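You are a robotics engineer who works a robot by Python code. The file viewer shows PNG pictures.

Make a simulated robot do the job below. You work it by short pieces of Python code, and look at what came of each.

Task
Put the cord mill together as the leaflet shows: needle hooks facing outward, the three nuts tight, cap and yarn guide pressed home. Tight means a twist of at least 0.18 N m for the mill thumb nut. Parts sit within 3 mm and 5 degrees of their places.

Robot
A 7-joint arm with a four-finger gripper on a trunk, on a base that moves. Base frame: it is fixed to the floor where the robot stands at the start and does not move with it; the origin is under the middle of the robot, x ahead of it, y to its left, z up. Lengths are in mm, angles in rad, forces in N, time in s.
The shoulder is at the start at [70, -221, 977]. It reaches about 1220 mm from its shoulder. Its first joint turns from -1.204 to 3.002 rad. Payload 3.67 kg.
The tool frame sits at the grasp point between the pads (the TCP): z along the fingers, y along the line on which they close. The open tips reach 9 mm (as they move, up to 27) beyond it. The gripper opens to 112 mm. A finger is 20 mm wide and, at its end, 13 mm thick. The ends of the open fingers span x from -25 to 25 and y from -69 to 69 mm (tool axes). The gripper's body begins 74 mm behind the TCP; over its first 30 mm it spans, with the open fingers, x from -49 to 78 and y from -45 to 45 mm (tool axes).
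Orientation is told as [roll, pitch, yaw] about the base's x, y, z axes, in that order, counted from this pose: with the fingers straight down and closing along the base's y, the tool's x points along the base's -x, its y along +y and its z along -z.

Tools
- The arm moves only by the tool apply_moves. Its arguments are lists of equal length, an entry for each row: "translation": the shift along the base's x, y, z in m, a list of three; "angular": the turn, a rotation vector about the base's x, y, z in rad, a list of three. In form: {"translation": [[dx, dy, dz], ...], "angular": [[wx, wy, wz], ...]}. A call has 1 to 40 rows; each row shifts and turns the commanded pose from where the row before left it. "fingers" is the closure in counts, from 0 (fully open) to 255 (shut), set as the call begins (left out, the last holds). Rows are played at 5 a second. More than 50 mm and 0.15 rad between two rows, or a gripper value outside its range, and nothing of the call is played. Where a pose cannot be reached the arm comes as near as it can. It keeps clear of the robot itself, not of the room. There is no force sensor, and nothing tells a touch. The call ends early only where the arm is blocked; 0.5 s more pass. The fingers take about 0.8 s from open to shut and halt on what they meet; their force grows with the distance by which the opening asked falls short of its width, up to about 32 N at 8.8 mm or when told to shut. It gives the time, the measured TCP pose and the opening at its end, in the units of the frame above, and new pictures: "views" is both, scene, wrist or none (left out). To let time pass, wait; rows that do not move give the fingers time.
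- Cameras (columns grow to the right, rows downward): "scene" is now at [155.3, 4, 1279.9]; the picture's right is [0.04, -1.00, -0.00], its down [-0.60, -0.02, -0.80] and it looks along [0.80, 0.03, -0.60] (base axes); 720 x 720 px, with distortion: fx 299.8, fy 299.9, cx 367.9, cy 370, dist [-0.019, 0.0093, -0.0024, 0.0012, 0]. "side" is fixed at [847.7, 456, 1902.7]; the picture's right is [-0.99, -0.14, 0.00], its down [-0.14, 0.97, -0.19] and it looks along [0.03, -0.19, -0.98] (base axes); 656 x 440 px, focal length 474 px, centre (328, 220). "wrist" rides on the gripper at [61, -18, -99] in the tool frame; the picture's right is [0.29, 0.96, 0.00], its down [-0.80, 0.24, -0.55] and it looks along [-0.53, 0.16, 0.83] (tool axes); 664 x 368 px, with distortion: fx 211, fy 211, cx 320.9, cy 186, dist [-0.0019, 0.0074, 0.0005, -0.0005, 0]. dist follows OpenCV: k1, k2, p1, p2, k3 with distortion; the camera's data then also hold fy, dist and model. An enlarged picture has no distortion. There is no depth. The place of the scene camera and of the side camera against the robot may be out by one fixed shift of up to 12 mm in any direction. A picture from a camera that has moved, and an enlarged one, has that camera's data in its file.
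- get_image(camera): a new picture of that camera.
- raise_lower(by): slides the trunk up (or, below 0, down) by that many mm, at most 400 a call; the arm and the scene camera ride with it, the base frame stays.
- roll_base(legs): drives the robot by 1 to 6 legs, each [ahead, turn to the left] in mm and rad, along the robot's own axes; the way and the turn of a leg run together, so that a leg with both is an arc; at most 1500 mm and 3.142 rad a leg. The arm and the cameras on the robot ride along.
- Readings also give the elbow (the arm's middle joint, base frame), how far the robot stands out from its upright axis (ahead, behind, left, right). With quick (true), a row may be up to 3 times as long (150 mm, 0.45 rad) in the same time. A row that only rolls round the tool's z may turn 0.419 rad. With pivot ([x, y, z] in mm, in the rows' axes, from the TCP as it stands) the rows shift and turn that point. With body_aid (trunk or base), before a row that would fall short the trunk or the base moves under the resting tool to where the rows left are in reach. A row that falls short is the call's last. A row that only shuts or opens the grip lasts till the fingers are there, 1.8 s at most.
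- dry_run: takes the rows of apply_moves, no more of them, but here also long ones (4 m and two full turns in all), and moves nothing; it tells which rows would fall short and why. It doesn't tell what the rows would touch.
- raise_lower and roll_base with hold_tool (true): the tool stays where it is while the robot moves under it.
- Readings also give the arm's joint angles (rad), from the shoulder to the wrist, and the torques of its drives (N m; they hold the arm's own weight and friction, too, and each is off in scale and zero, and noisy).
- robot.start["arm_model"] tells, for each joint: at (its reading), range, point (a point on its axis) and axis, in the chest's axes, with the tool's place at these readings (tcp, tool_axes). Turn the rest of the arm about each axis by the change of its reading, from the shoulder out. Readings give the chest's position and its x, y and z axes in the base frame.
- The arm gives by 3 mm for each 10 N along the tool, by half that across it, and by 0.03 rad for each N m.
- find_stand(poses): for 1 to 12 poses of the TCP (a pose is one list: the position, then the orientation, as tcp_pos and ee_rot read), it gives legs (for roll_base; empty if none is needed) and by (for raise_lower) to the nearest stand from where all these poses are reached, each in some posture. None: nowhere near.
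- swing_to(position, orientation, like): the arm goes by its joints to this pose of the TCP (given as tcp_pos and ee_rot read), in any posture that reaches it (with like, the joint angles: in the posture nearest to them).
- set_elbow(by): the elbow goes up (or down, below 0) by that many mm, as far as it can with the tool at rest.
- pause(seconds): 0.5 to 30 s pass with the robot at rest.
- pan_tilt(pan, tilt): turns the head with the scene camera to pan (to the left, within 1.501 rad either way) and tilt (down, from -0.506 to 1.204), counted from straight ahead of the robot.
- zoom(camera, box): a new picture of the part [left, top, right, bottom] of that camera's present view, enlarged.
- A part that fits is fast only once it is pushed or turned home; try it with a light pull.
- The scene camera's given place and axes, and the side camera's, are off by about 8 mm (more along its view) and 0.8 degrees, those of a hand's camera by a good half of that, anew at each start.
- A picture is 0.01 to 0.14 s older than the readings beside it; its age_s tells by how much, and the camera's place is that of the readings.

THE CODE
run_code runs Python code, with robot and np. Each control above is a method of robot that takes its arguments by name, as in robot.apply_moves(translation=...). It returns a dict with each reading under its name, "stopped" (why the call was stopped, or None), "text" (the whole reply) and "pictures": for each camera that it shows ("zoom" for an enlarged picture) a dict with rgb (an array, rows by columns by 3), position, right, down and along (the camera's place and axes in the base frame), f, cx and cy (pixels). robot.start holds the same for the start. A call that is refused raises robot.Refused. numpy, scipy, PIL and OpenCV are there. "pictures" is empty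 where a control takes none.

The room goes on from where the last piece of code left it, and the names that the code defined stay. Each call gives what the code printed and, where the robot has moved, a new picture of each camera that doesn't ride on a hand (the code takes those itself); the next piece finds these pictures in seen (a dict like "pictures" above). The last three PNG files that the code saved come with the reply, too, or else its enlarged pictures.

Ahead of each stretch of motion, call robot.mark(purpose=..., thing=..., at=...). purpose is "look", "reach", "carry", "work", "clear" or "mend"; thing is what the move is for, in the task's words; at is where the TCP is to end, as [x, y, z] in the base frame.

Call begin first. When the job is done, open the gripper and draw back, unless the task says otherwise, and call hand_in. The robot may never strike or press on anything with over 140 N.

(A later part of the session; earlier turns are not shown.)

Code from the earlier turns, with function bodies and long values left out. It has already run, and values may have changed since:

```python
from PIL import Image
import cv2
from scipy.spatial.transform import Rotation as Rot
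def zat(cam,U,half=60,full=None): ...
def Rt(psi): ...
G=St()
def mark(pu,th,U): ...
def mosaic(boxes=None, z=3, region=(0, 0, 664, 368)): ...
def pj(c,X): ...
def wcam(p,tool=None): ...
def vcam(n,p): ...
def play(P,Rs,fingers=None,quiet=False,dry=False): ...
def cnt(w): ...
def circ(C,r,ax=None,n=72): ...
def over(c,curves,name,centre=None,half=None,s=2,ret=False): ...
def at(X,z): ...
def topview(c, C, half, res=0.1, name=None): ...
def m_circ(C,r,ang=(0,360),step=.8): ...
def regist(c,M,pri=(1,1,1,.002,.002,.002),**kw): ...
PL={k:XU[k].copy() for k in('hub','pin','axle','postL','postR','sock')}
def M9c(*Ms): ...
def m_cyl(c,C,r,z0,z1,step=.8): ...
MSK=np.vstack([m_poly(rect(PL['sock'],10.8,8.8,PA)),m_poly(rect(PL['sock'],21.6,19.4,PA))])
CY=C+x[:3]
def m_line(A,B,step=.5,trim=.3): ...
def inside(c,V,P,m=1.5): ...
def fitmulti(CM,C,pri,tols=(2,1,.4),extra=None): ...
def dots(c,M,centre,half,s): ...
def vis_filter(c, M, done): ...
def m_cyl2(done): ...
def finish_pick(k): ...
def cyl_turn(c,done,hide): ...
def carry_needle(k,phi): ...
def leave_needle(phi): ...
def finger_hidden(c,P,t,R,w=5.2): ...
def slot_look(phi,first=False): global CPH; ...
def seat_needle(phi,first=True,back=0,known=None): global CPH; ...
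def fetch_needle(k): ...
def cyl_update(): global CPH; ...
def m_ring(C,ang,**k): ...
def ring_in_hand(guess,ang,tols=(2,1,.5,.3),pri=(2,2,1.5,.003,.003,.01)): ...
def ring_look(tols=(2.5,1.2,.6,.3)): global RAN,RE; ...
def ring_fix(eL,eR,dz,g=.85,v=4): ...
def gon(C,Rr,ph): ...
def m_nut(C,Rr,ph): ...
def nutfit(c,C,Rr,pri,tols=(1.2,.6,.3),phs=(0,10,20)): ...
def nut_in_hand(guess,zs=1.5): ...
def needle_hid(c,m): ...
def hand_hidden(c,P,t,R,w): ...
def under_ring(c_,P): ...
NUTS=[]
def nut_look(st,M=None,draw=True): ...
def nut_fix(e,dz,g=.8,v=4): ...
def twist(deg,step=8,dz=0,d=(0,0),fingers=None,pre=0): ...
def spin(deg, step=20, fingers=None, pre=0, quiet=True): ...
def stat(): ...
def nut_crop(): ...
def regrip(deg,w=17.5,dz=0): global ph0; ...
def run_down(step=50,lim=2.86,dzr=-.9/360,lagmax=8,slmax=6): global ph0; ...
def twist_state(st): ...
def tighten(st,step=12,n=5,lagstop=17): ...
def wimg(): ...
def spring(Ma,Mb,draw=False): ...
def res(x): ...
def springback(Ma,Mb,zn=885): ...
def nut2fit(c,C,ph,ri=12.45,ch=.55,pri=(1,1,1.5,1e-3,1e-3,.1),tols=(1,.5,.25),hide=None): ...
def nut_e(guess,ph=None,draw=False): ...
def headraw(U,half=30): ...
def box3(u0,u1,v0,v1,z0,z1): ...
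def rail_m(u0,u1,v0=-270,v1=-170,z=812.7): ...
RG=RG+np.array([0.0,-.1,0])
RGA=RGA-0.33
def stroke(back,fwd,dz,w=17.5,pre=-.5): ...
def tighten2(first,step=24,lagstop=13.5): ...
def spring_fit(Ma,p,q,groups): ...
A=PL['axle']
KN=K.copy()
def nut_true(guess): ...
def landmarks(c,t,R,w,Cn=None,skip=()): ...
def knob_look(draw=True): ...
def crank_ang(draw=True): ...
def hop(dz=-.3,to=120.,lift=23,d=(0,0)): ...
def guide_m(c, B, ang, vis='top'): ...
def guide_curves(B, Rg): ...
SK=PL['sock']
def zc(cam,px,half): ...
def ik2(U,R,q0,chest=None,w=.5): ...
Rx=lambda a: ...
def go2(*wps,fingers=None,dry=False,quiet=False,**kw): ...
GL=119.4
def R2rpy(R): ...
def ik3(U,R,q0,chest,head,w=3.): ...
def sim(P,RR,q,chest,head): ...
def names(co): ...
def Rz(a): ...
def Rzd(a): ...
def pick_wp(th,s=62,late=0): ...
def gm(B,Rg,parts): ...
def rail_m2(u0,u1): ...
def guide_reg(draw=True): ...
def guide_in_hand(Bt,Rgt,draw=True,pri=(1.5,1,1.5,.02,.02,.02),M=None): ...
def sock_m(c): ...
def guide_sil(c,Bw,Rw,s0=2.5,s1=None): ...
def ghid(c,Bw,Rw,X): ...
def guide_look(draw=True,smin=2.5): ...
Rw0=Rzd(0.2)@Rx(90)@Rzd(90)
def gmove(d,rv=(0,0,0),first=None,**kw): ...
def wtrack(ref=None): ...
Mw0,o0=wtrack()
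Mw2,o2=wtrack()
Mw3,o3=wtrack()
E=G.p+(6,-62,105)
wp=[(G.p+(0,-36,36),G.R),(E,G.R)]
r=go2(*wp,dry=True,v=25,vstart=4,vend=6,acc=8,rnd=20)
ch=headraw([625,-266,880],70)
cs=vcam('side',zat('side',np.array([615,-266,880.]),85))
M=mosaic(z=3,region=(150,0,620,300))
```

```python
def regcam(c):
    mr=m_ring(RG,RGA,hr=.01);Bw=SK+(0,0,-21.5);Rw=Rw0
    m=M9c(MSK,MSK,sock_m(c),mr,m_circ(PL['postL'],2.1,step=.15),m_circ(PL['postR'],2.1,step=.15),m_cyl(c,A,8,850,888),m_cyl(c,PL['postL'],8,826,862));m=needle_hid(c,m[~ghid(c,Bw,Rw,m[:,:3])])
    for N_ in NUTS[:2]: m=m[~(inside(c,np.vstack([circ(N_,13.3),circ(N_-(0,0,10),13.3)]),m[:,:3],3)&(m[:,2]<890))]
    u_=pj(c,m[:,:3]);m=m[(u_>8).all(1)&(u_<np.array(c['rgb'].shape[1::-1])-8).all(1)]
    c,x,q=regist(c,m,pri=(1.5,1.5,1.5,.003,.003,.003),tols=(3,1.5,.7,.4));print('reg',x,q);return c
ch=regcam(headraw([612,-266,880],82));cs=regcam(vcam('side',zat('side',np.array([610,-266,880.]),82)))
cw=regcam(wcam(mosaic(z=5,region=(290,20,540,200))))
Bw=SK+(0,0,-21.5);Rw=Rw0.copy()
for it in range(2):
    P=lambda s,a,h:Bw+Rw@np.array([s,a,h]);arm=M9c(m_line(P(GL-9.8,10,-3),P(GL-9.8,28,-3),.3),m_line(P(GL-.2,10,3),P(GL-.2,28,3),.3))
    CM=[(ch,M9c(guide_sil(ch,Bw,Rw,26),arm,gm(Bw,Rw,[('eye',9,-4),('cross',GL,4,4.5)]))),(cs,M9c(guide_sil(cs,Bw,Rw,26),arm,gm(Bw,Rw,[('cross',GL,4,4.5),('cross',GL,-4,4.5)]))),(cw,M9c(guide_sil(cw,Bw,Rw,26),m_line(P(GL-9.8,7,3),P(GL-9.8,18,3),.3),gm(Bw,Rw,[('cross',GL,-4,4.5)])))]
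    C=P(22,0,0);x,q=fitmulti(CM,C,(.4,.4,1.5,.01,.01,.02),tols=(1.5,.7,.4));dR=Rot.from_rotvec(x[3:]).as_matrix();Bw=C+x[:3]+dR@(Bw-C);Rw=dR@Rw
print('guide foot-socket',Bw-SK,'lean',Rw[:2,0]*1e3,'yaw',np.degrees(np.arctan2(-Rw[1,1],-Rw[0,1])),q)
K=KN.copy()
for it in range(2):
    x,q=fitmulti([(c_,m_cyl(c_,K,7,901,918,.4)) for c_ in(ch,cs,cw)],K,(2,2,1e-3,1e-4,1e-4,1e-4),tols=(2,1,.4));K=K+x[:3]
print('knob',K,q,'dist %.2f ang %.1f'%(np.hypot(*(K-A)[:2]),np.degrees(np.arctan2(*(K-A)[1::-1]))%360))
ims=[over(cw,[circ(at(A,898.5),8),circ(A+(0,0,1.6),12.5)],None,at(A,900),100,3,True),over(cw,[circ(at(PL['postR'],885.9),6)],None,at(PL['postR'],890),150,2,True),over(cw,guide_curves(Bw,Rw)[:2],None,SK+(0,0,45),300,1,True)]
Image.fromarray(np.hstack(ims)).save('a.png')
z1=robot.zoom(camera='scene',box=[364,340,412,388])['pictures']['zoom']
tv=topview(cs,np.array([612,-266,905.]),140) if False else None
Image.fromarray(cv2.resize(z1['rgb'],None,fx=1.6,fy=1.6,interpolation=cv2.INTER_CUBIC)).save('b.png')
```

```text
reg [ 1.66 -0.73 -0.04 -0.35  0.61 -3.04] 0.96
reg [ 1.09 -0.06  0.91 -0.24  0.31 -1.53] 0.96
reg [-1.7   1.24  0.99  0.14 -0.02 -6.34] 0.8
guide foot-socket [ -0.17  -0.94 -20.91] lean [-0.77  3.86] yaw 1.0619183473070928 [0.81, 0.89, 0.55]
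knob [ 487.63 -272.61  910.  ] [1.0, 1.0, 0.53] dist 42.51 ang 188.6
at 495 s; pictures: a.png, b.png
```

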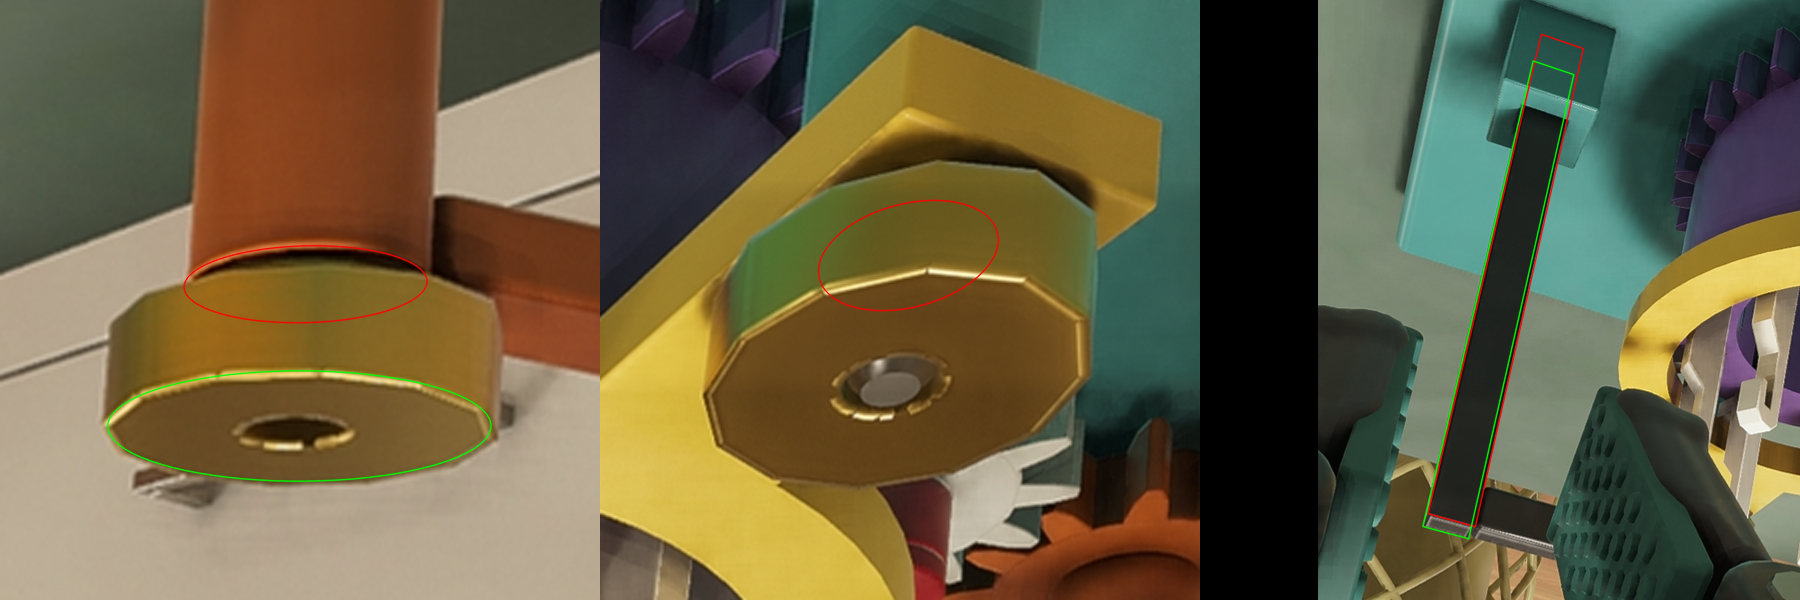

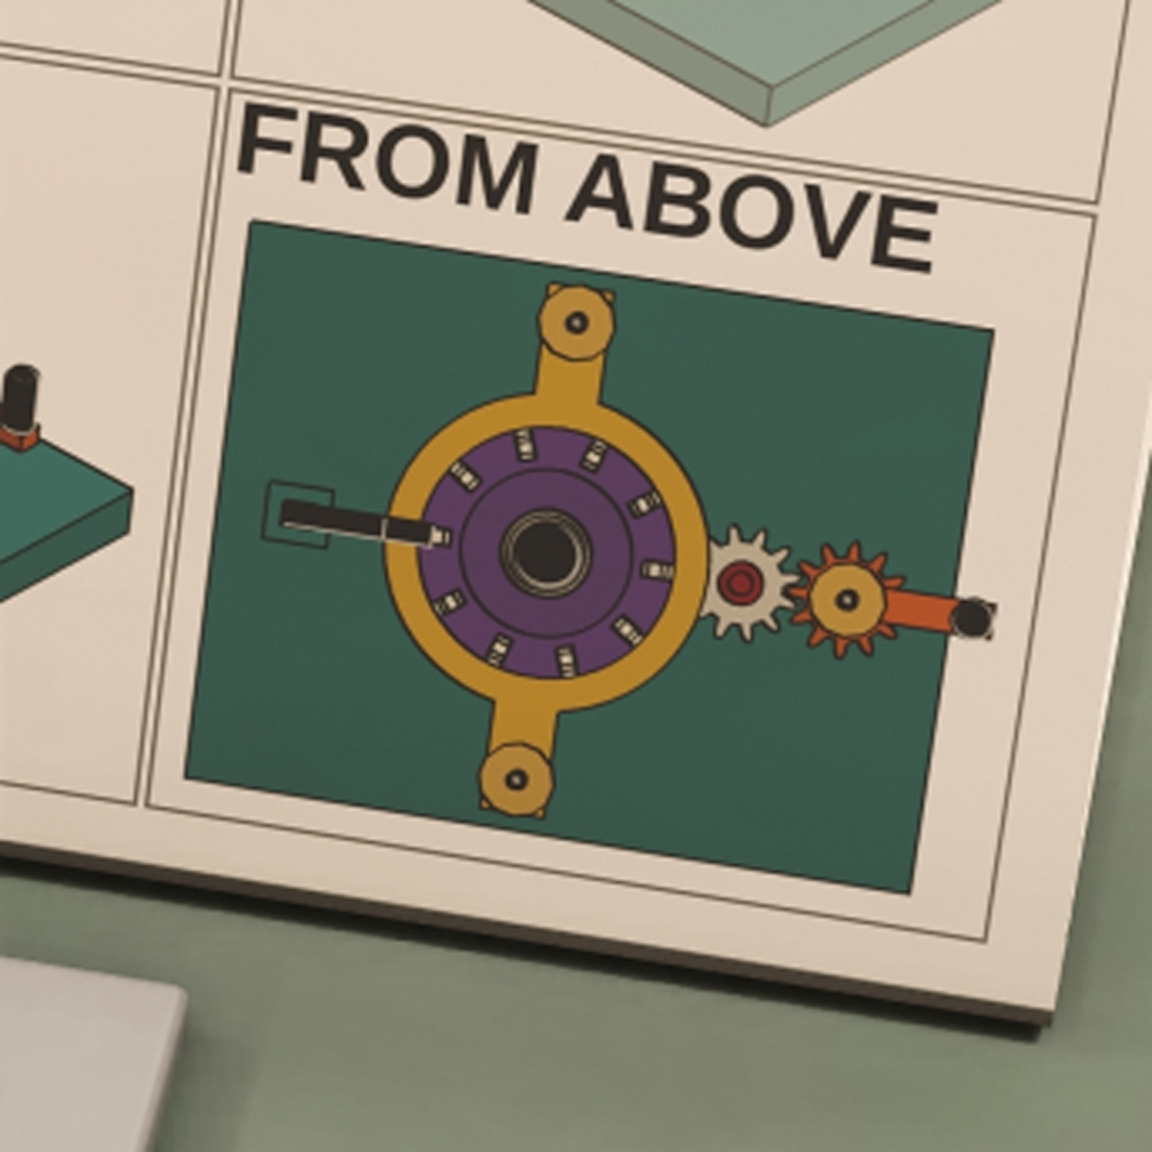

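```python
R45n=Rx(45)@Rt(-90)
PUSH=np.array([487.3+.8,-313.0+1.2,910.4+1.5]);PRE=PUSH+(0,-15,0)
wp=[(np.array([560,-350,985.]),R45n),(PRE+(3,-10,28),R45n),(PRE,R45n)]
r=go2(*wp,(PUSH,R45n),dry=True,v=35,vstart=8,vend=3,acc=8,rnd=30);print(r['text'])
if 'every row' in r['text']:
    mark('reach','crank',PRE)
    go2(*wp,v=35,vstart=8,vend=3,acc=8,rnd=30,fingers=cnt(1.5))
    M=mosaic(z=5,region=(200,20,460,260));c=wcam(M);t,R=M['tool']
    m=M9c(m_cyl(c,K,7,901,918,.4),m_cyl(c,A,8,845,888));m=m[~finger_hidden(c,m[:,:3],t,R,2)]
    cor=np.array([t+R@np.array([-25.3,y,30]) for y in(-12,12)]);print('corner',cor.mean(0),'knob face v',K[1]-7)
    over(c,[circ(at(K,900),7),circ(at(K,921),7),circ(at(A,898.5),8),circ(at(A,845),8),cor],'a.png',s=.8)
    cs=regcam(vcam('side',zat('side',np.array([610,-266,880.]),82)));over(cs,[circ(at(K,907),7),cor],'b.png',at(K,907),70,5)
```

```text
every row is in reach
t 498.6 tcp [ 488.32 -326.21  912.7 ] err [0.22 0.59 0.8 ] rot err mrad [ 3.6  -0.71 -5.  ] w 0.0 q [2.3  1.49 0.64 1.64 2.1  1.98 0.72] stop None
corner [ 488.52 -287.09  909.52] knob face v -279.6073545393625
reg [ 0.89  0.12  0.59 -0.45  0.28 -1.29] 0.97
at 499 s; pictures: scene, side, a.png, b.png
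```

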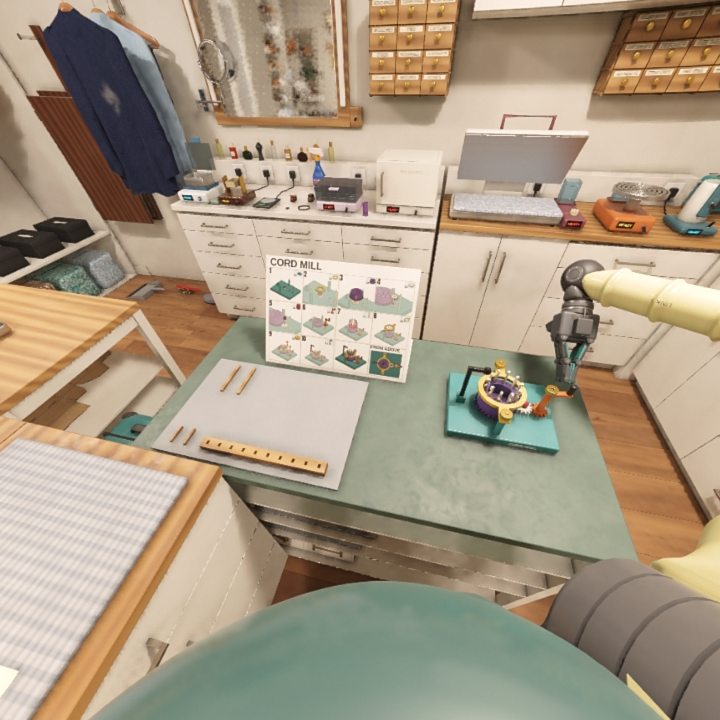

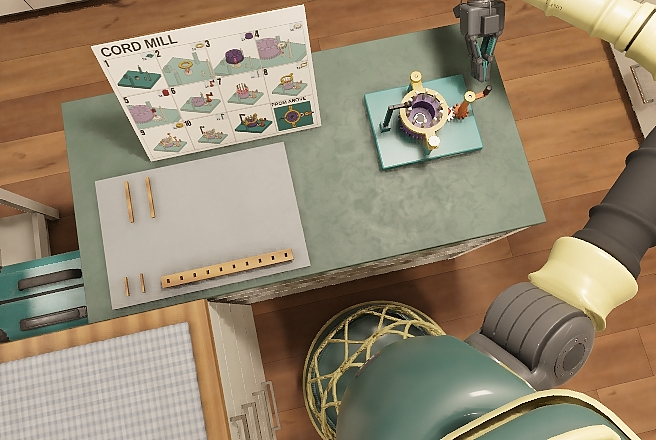

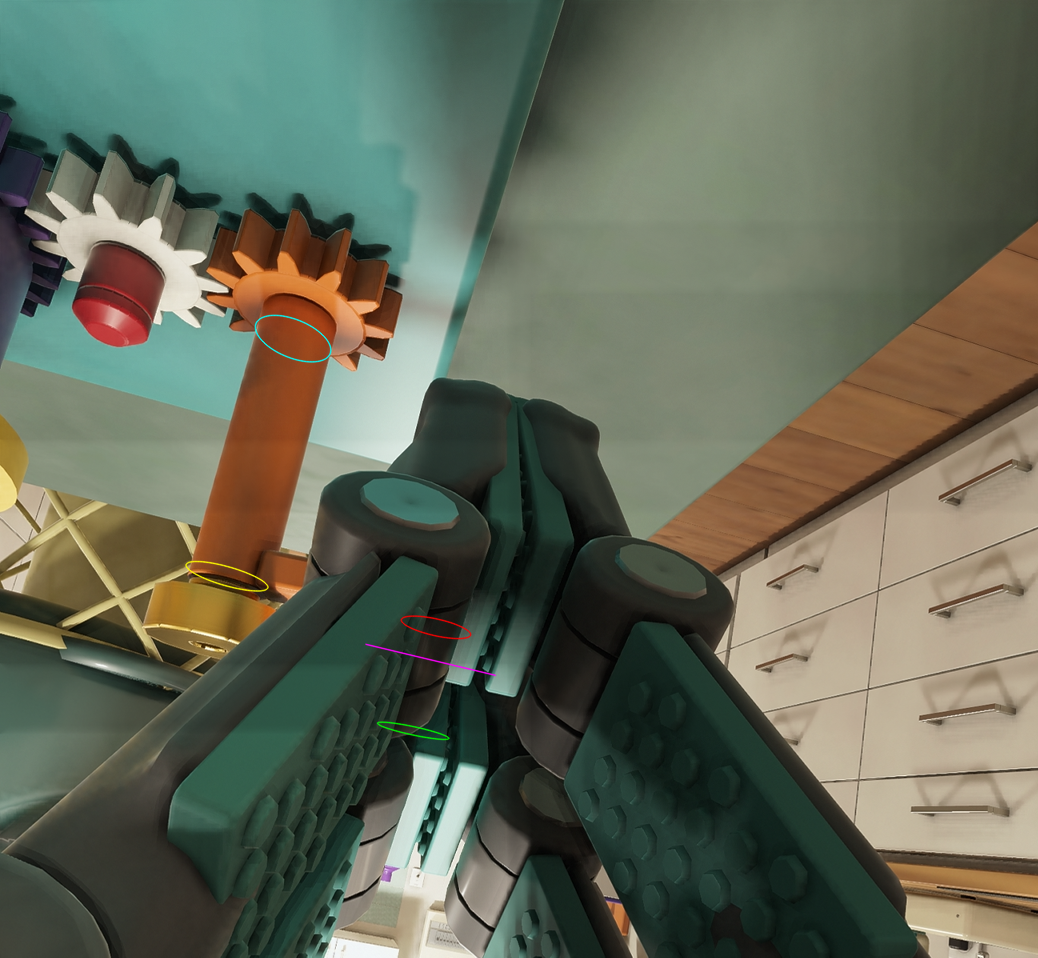

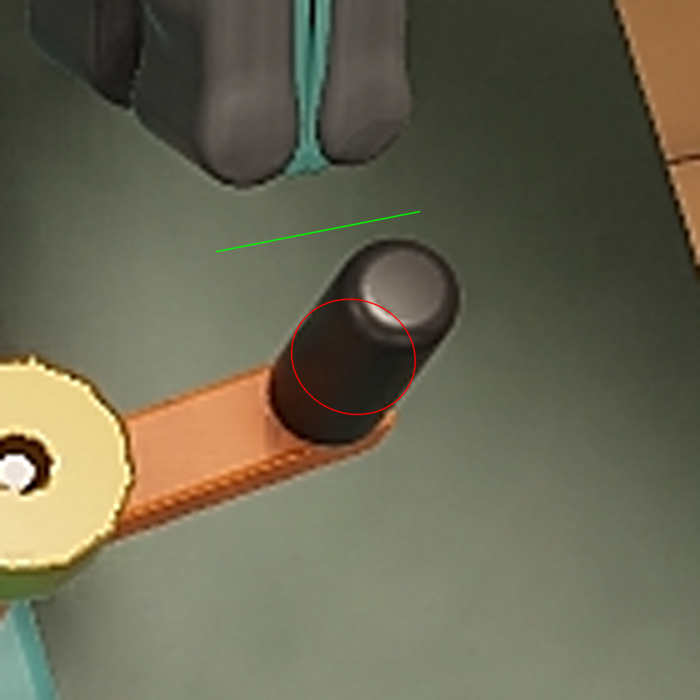

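```python
def knob_now(K):
    cs=regcam(vcam('side',zat('side',np.array([610,-266,880.]),82)));ch=regcam(headraw([612,-266,880],82));best=None
    for a in(189,186,183,180,177):
        K0=at(A,910)+42.55*np.array([np.cos(np.radians(a)),np.sin(np.radians(a)),0]);d_=(K0-at(A,910))/42.55;n_=np.array([-d_[1],d_[0],0]);o=at(A,896.8)
        CM=[(c_,M9c(m_cyl(c_,K0,7,899,910,.4),m_line(o+15*d_+6*n_,o+34*d_+6*n_,.4))) for c_ in(ch,cs)]
        x,q=fitmulti(CM,at(A,905),(.15,.15,.15,1e-4,1e-4,.04),tols=(1.5,.7,.4))
        if best is None or sum(q)>best[1]: best=(a+np.degrees(x[5]),sum(q))
    a=best[0];K=at(A,910)+42.55*np.array([np.cos(np.radians(a)),np.sin(np.radians(a)),0]);print('crank',best)
    Image.fromarray(np.hstack([over(c_,[circ(at(K,897),7),circ(at(K,921),7),circ(at(A+(-42.55,-.15,0),921),7)],None,at(K+(12,0,0),907),h,s,True) for c_,h,s in((cs,100,3.5),(ch,100,3.5))])).save('b.png');return a
D=G.p+(-.5,20,0);mark('work','crank',D)
go2((G.p+(-.3,12,0),G.R),(D,G.R),v=3.5,vstart=3,vend=1.2,acc=.7,rnd=1)
a=knob_now(K)
```

```text
t 500.3 tcp [ 485.78 -307.86  912.4 ] err [-1.82 -1.06  0.5 ] rot err mrad [ 3.6  -1.41 -1.71] w 0.0 q [2.32 1.54 0.65 1.69 2.08 2.   0.75] stop None
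reg [ 0.88  0.19  0.54 -0.51  0.29 -1.22] 0.96
reg [ 2.14 -1.09  0.32  0.23  0.92 -3.79] 0.95
crank (np.float64(181.45829589120743), 1.1099999999999999)
at 500 s; pictures: scene, side, b.png
```

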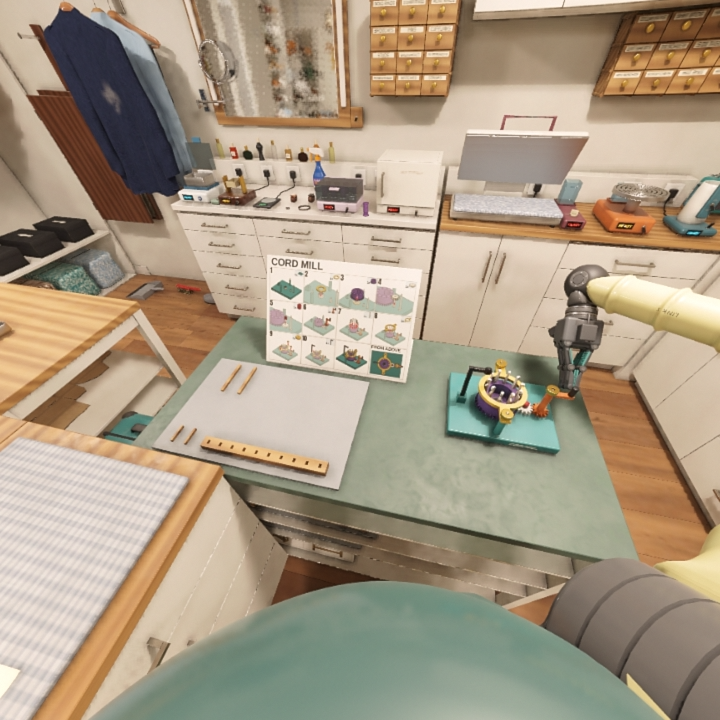

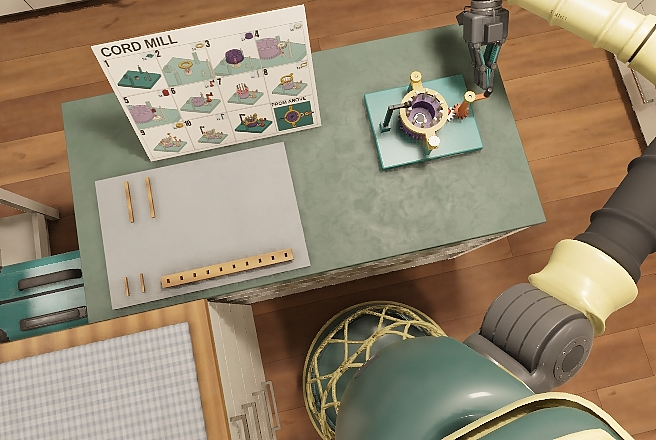

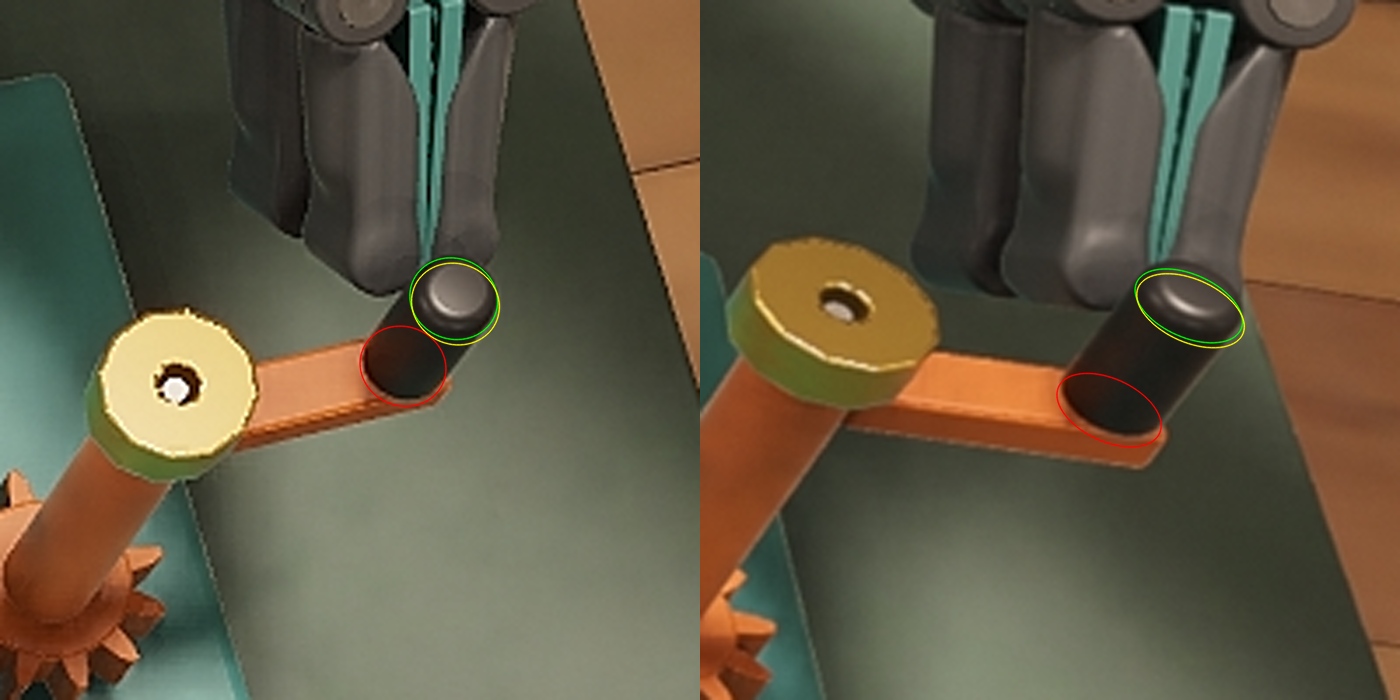

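```python
E=np.array([520,-385,1030.]);RE=Rx(22)@Rt(-90)
wp1=[(G.p+(0,-18,3),G.R)];wp2=[(G.p+(4,-48,40),Rx(39)@Rt(-90)),(E,RE)]
r=go2(*wp1,*wp2,dry=True,v=30,vstart=5,vend=6,acc=8,rnd=15);print(r['text'])
if 'every row' in r['text']:
    mark('clear','crank',E)
    go2(*wp1,v=14,vstart=5,vend=14,acc=8,quiet=True)
    go2(*wp2,v=30,vstart=12,vend=6,acc=8,rnd=25,fingers=0)
a=knob_now(K)
ch=regcam(headraw([612,-266,880],82));cs=regcam(vcam('side',zat('side',np.array([610,-266,880.]),82)))
nd=[np.array([at(CY,913)+rr*np.array([np.cos(np.radians(36*k)),np.sin(np.radians(36*k)),0]) for rr in(33,41)]) for k in range(10)]
over(ch,nd,'a.png',at(CY+(-15,0,0),880),(330,260),2)
over(cs,nd,'c.png',at(CY+(-15,0,0),880),(300,200),2.2)
```

```text
every row is in reach
t 503.8 tcp [ 515.87 -387.63 1028.7 ] err [-4.13 -2.63 -1.3 ] rot err mrad [ 5.04 -5.54  3.44] w 112.0 q [2.47 1.48 0.76 1.67 1.92 1.94 0.76] stop None
reg [ 0.87  0.17  0.61 -0.46  0.29 -1.19] 0.97
reg [ 2.18 -1.07  0.48  0.33  0.79 -4.01] 0.96
crank (np.float64(182.7904292806837), 0.98)
reg [ 2.26 -1.09  0.54  0.46  0.95 -3.97] 0.96
reg [ 0.85  0.18  0.64 -0.47  0.24 -1.23] 0.97
at 504 s; pictures: scene, side, b.png, a.png, c.png
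```

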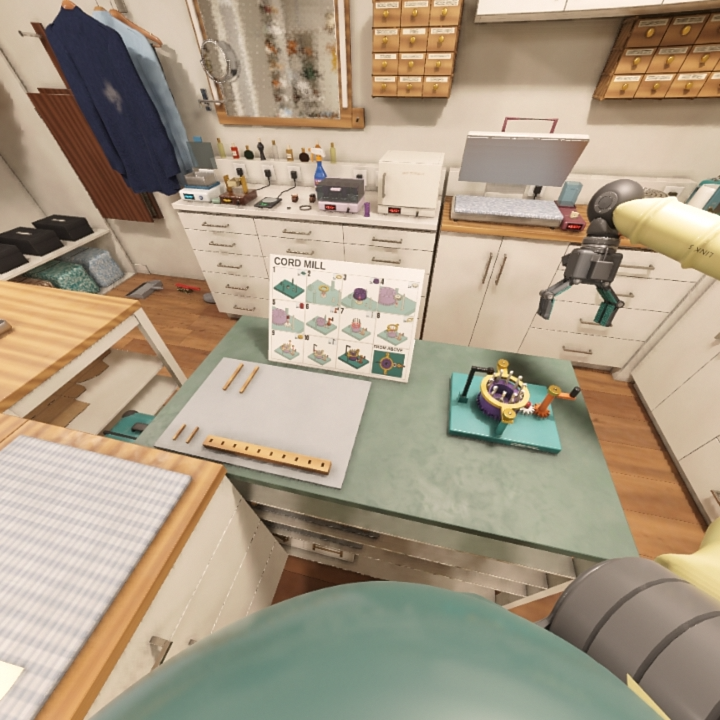

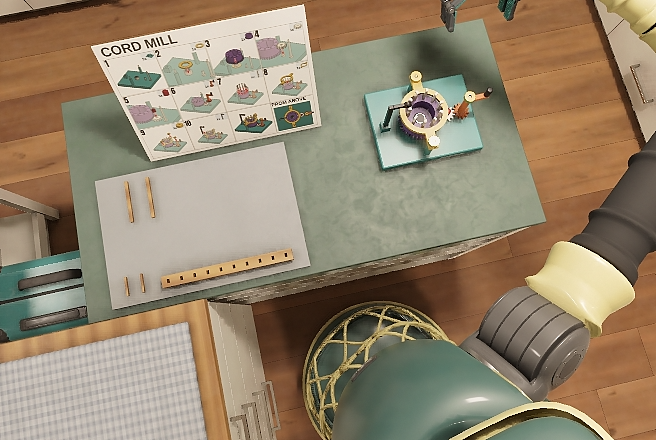

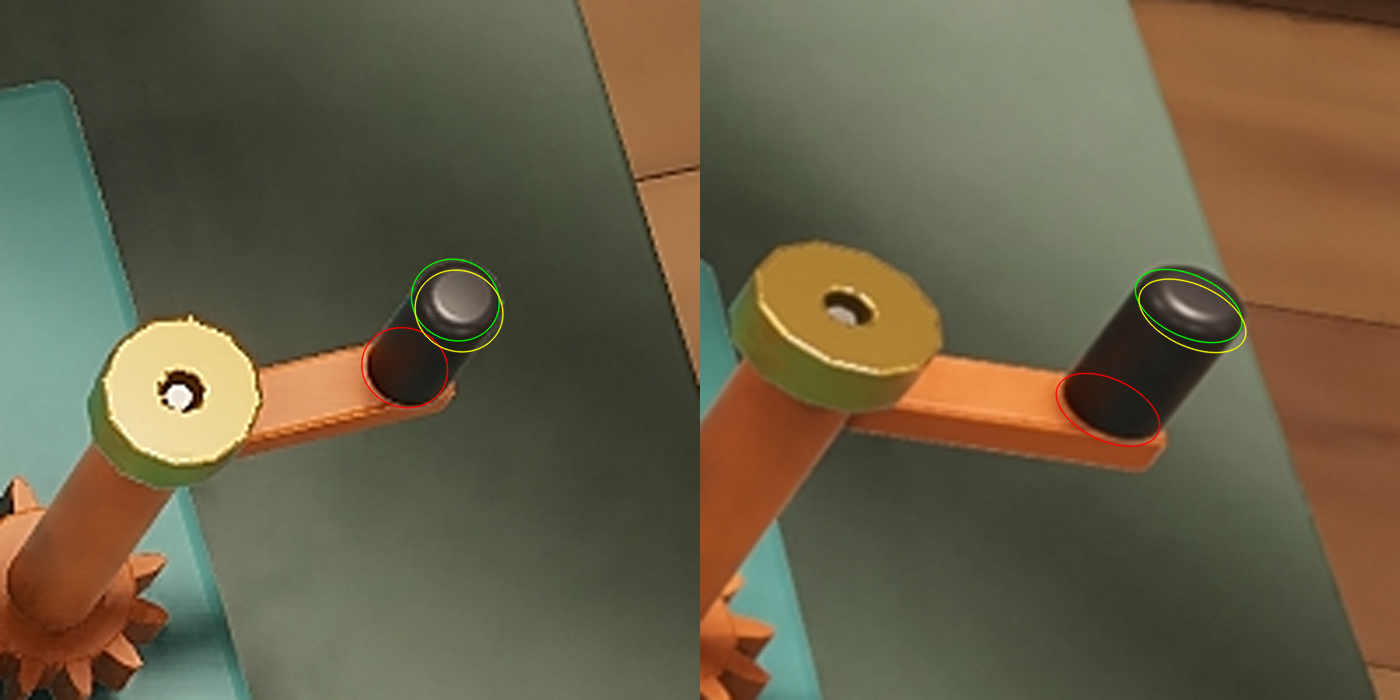

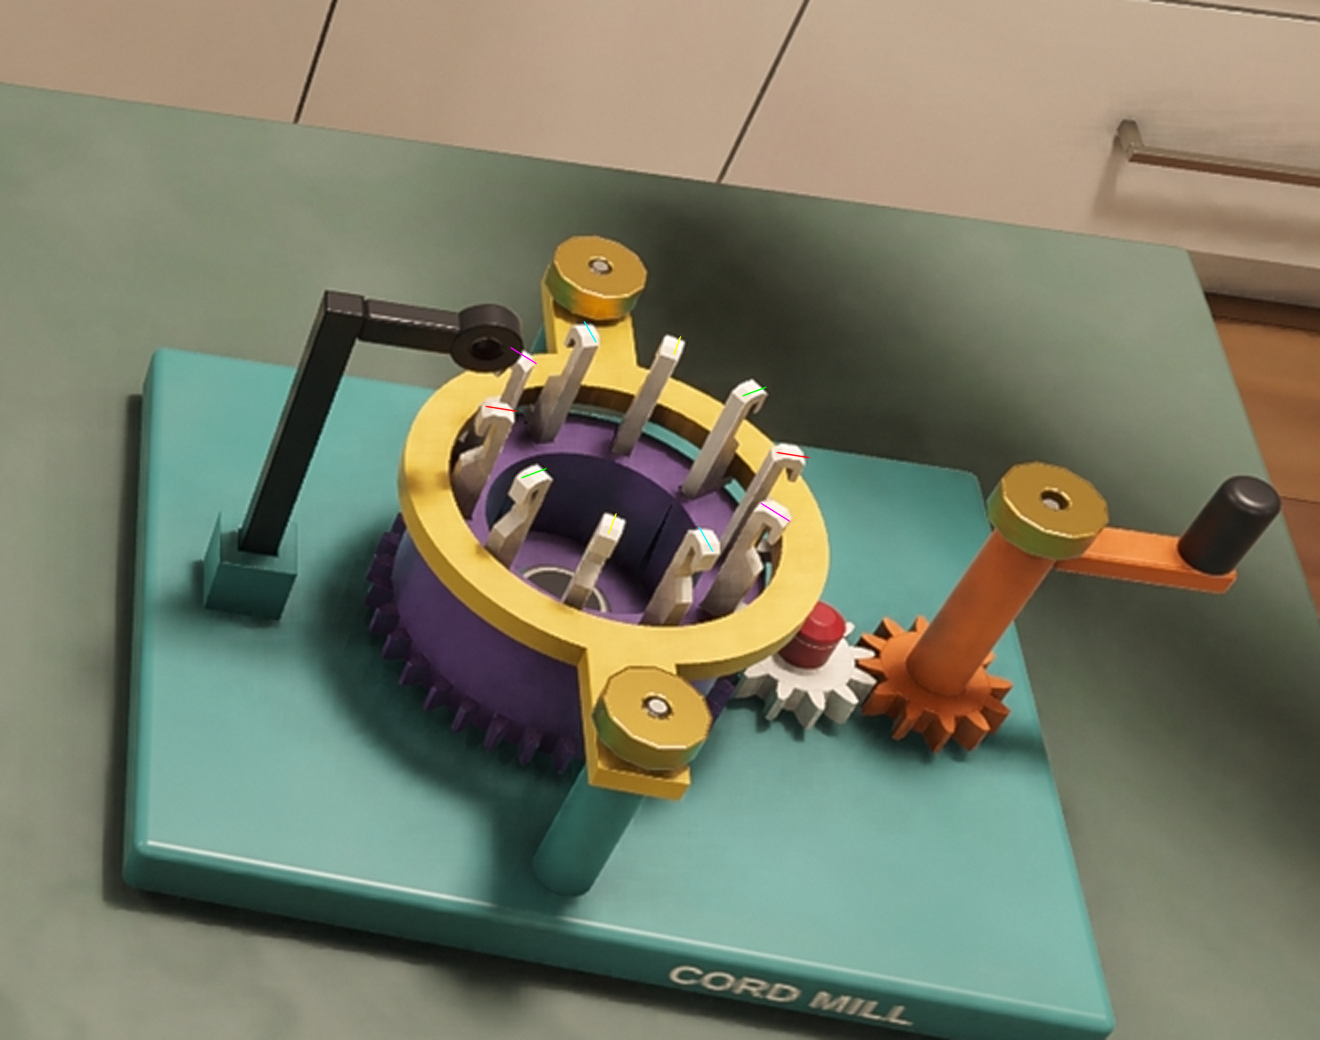

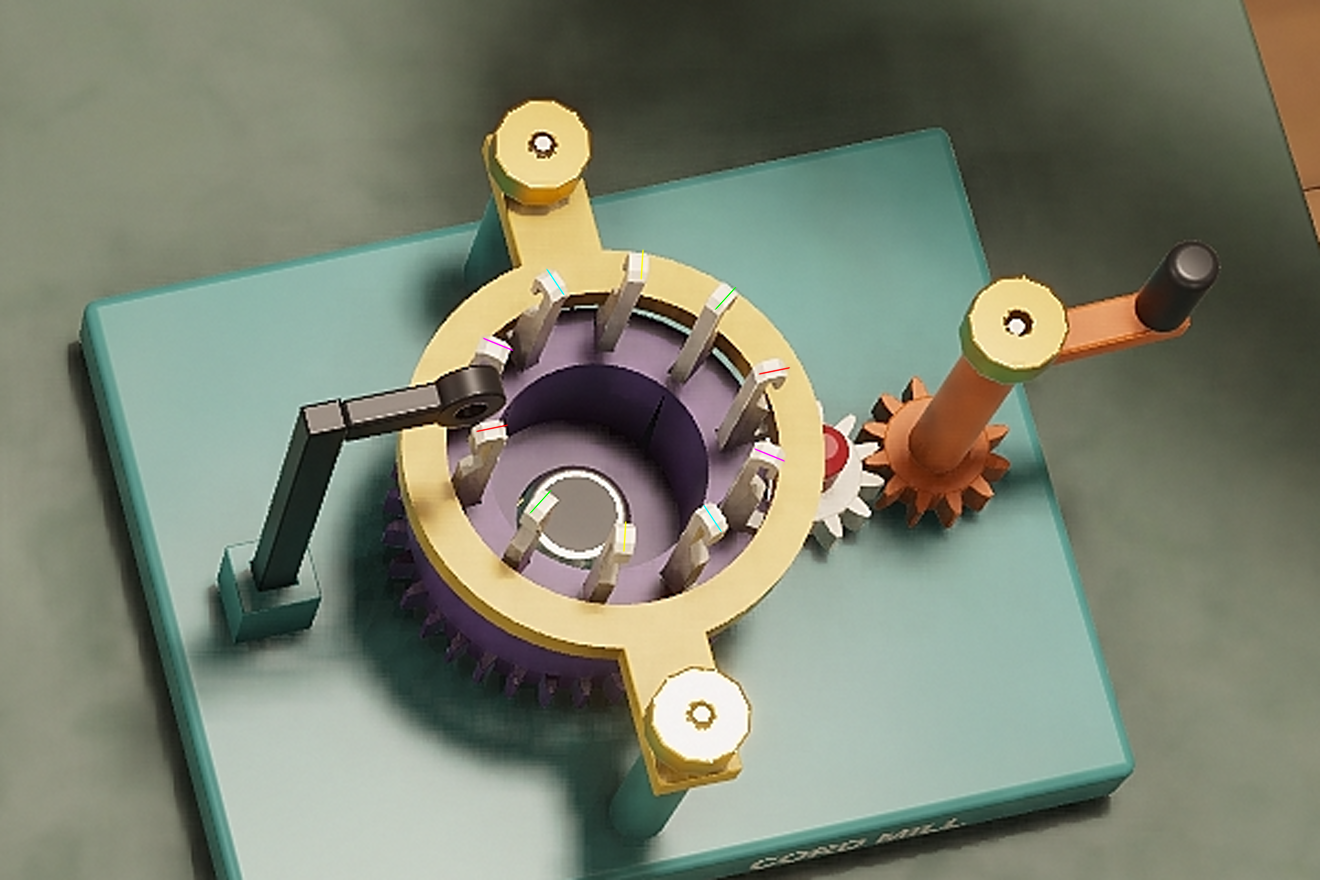

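Request:
hand_in()

```text
Handed in.
```

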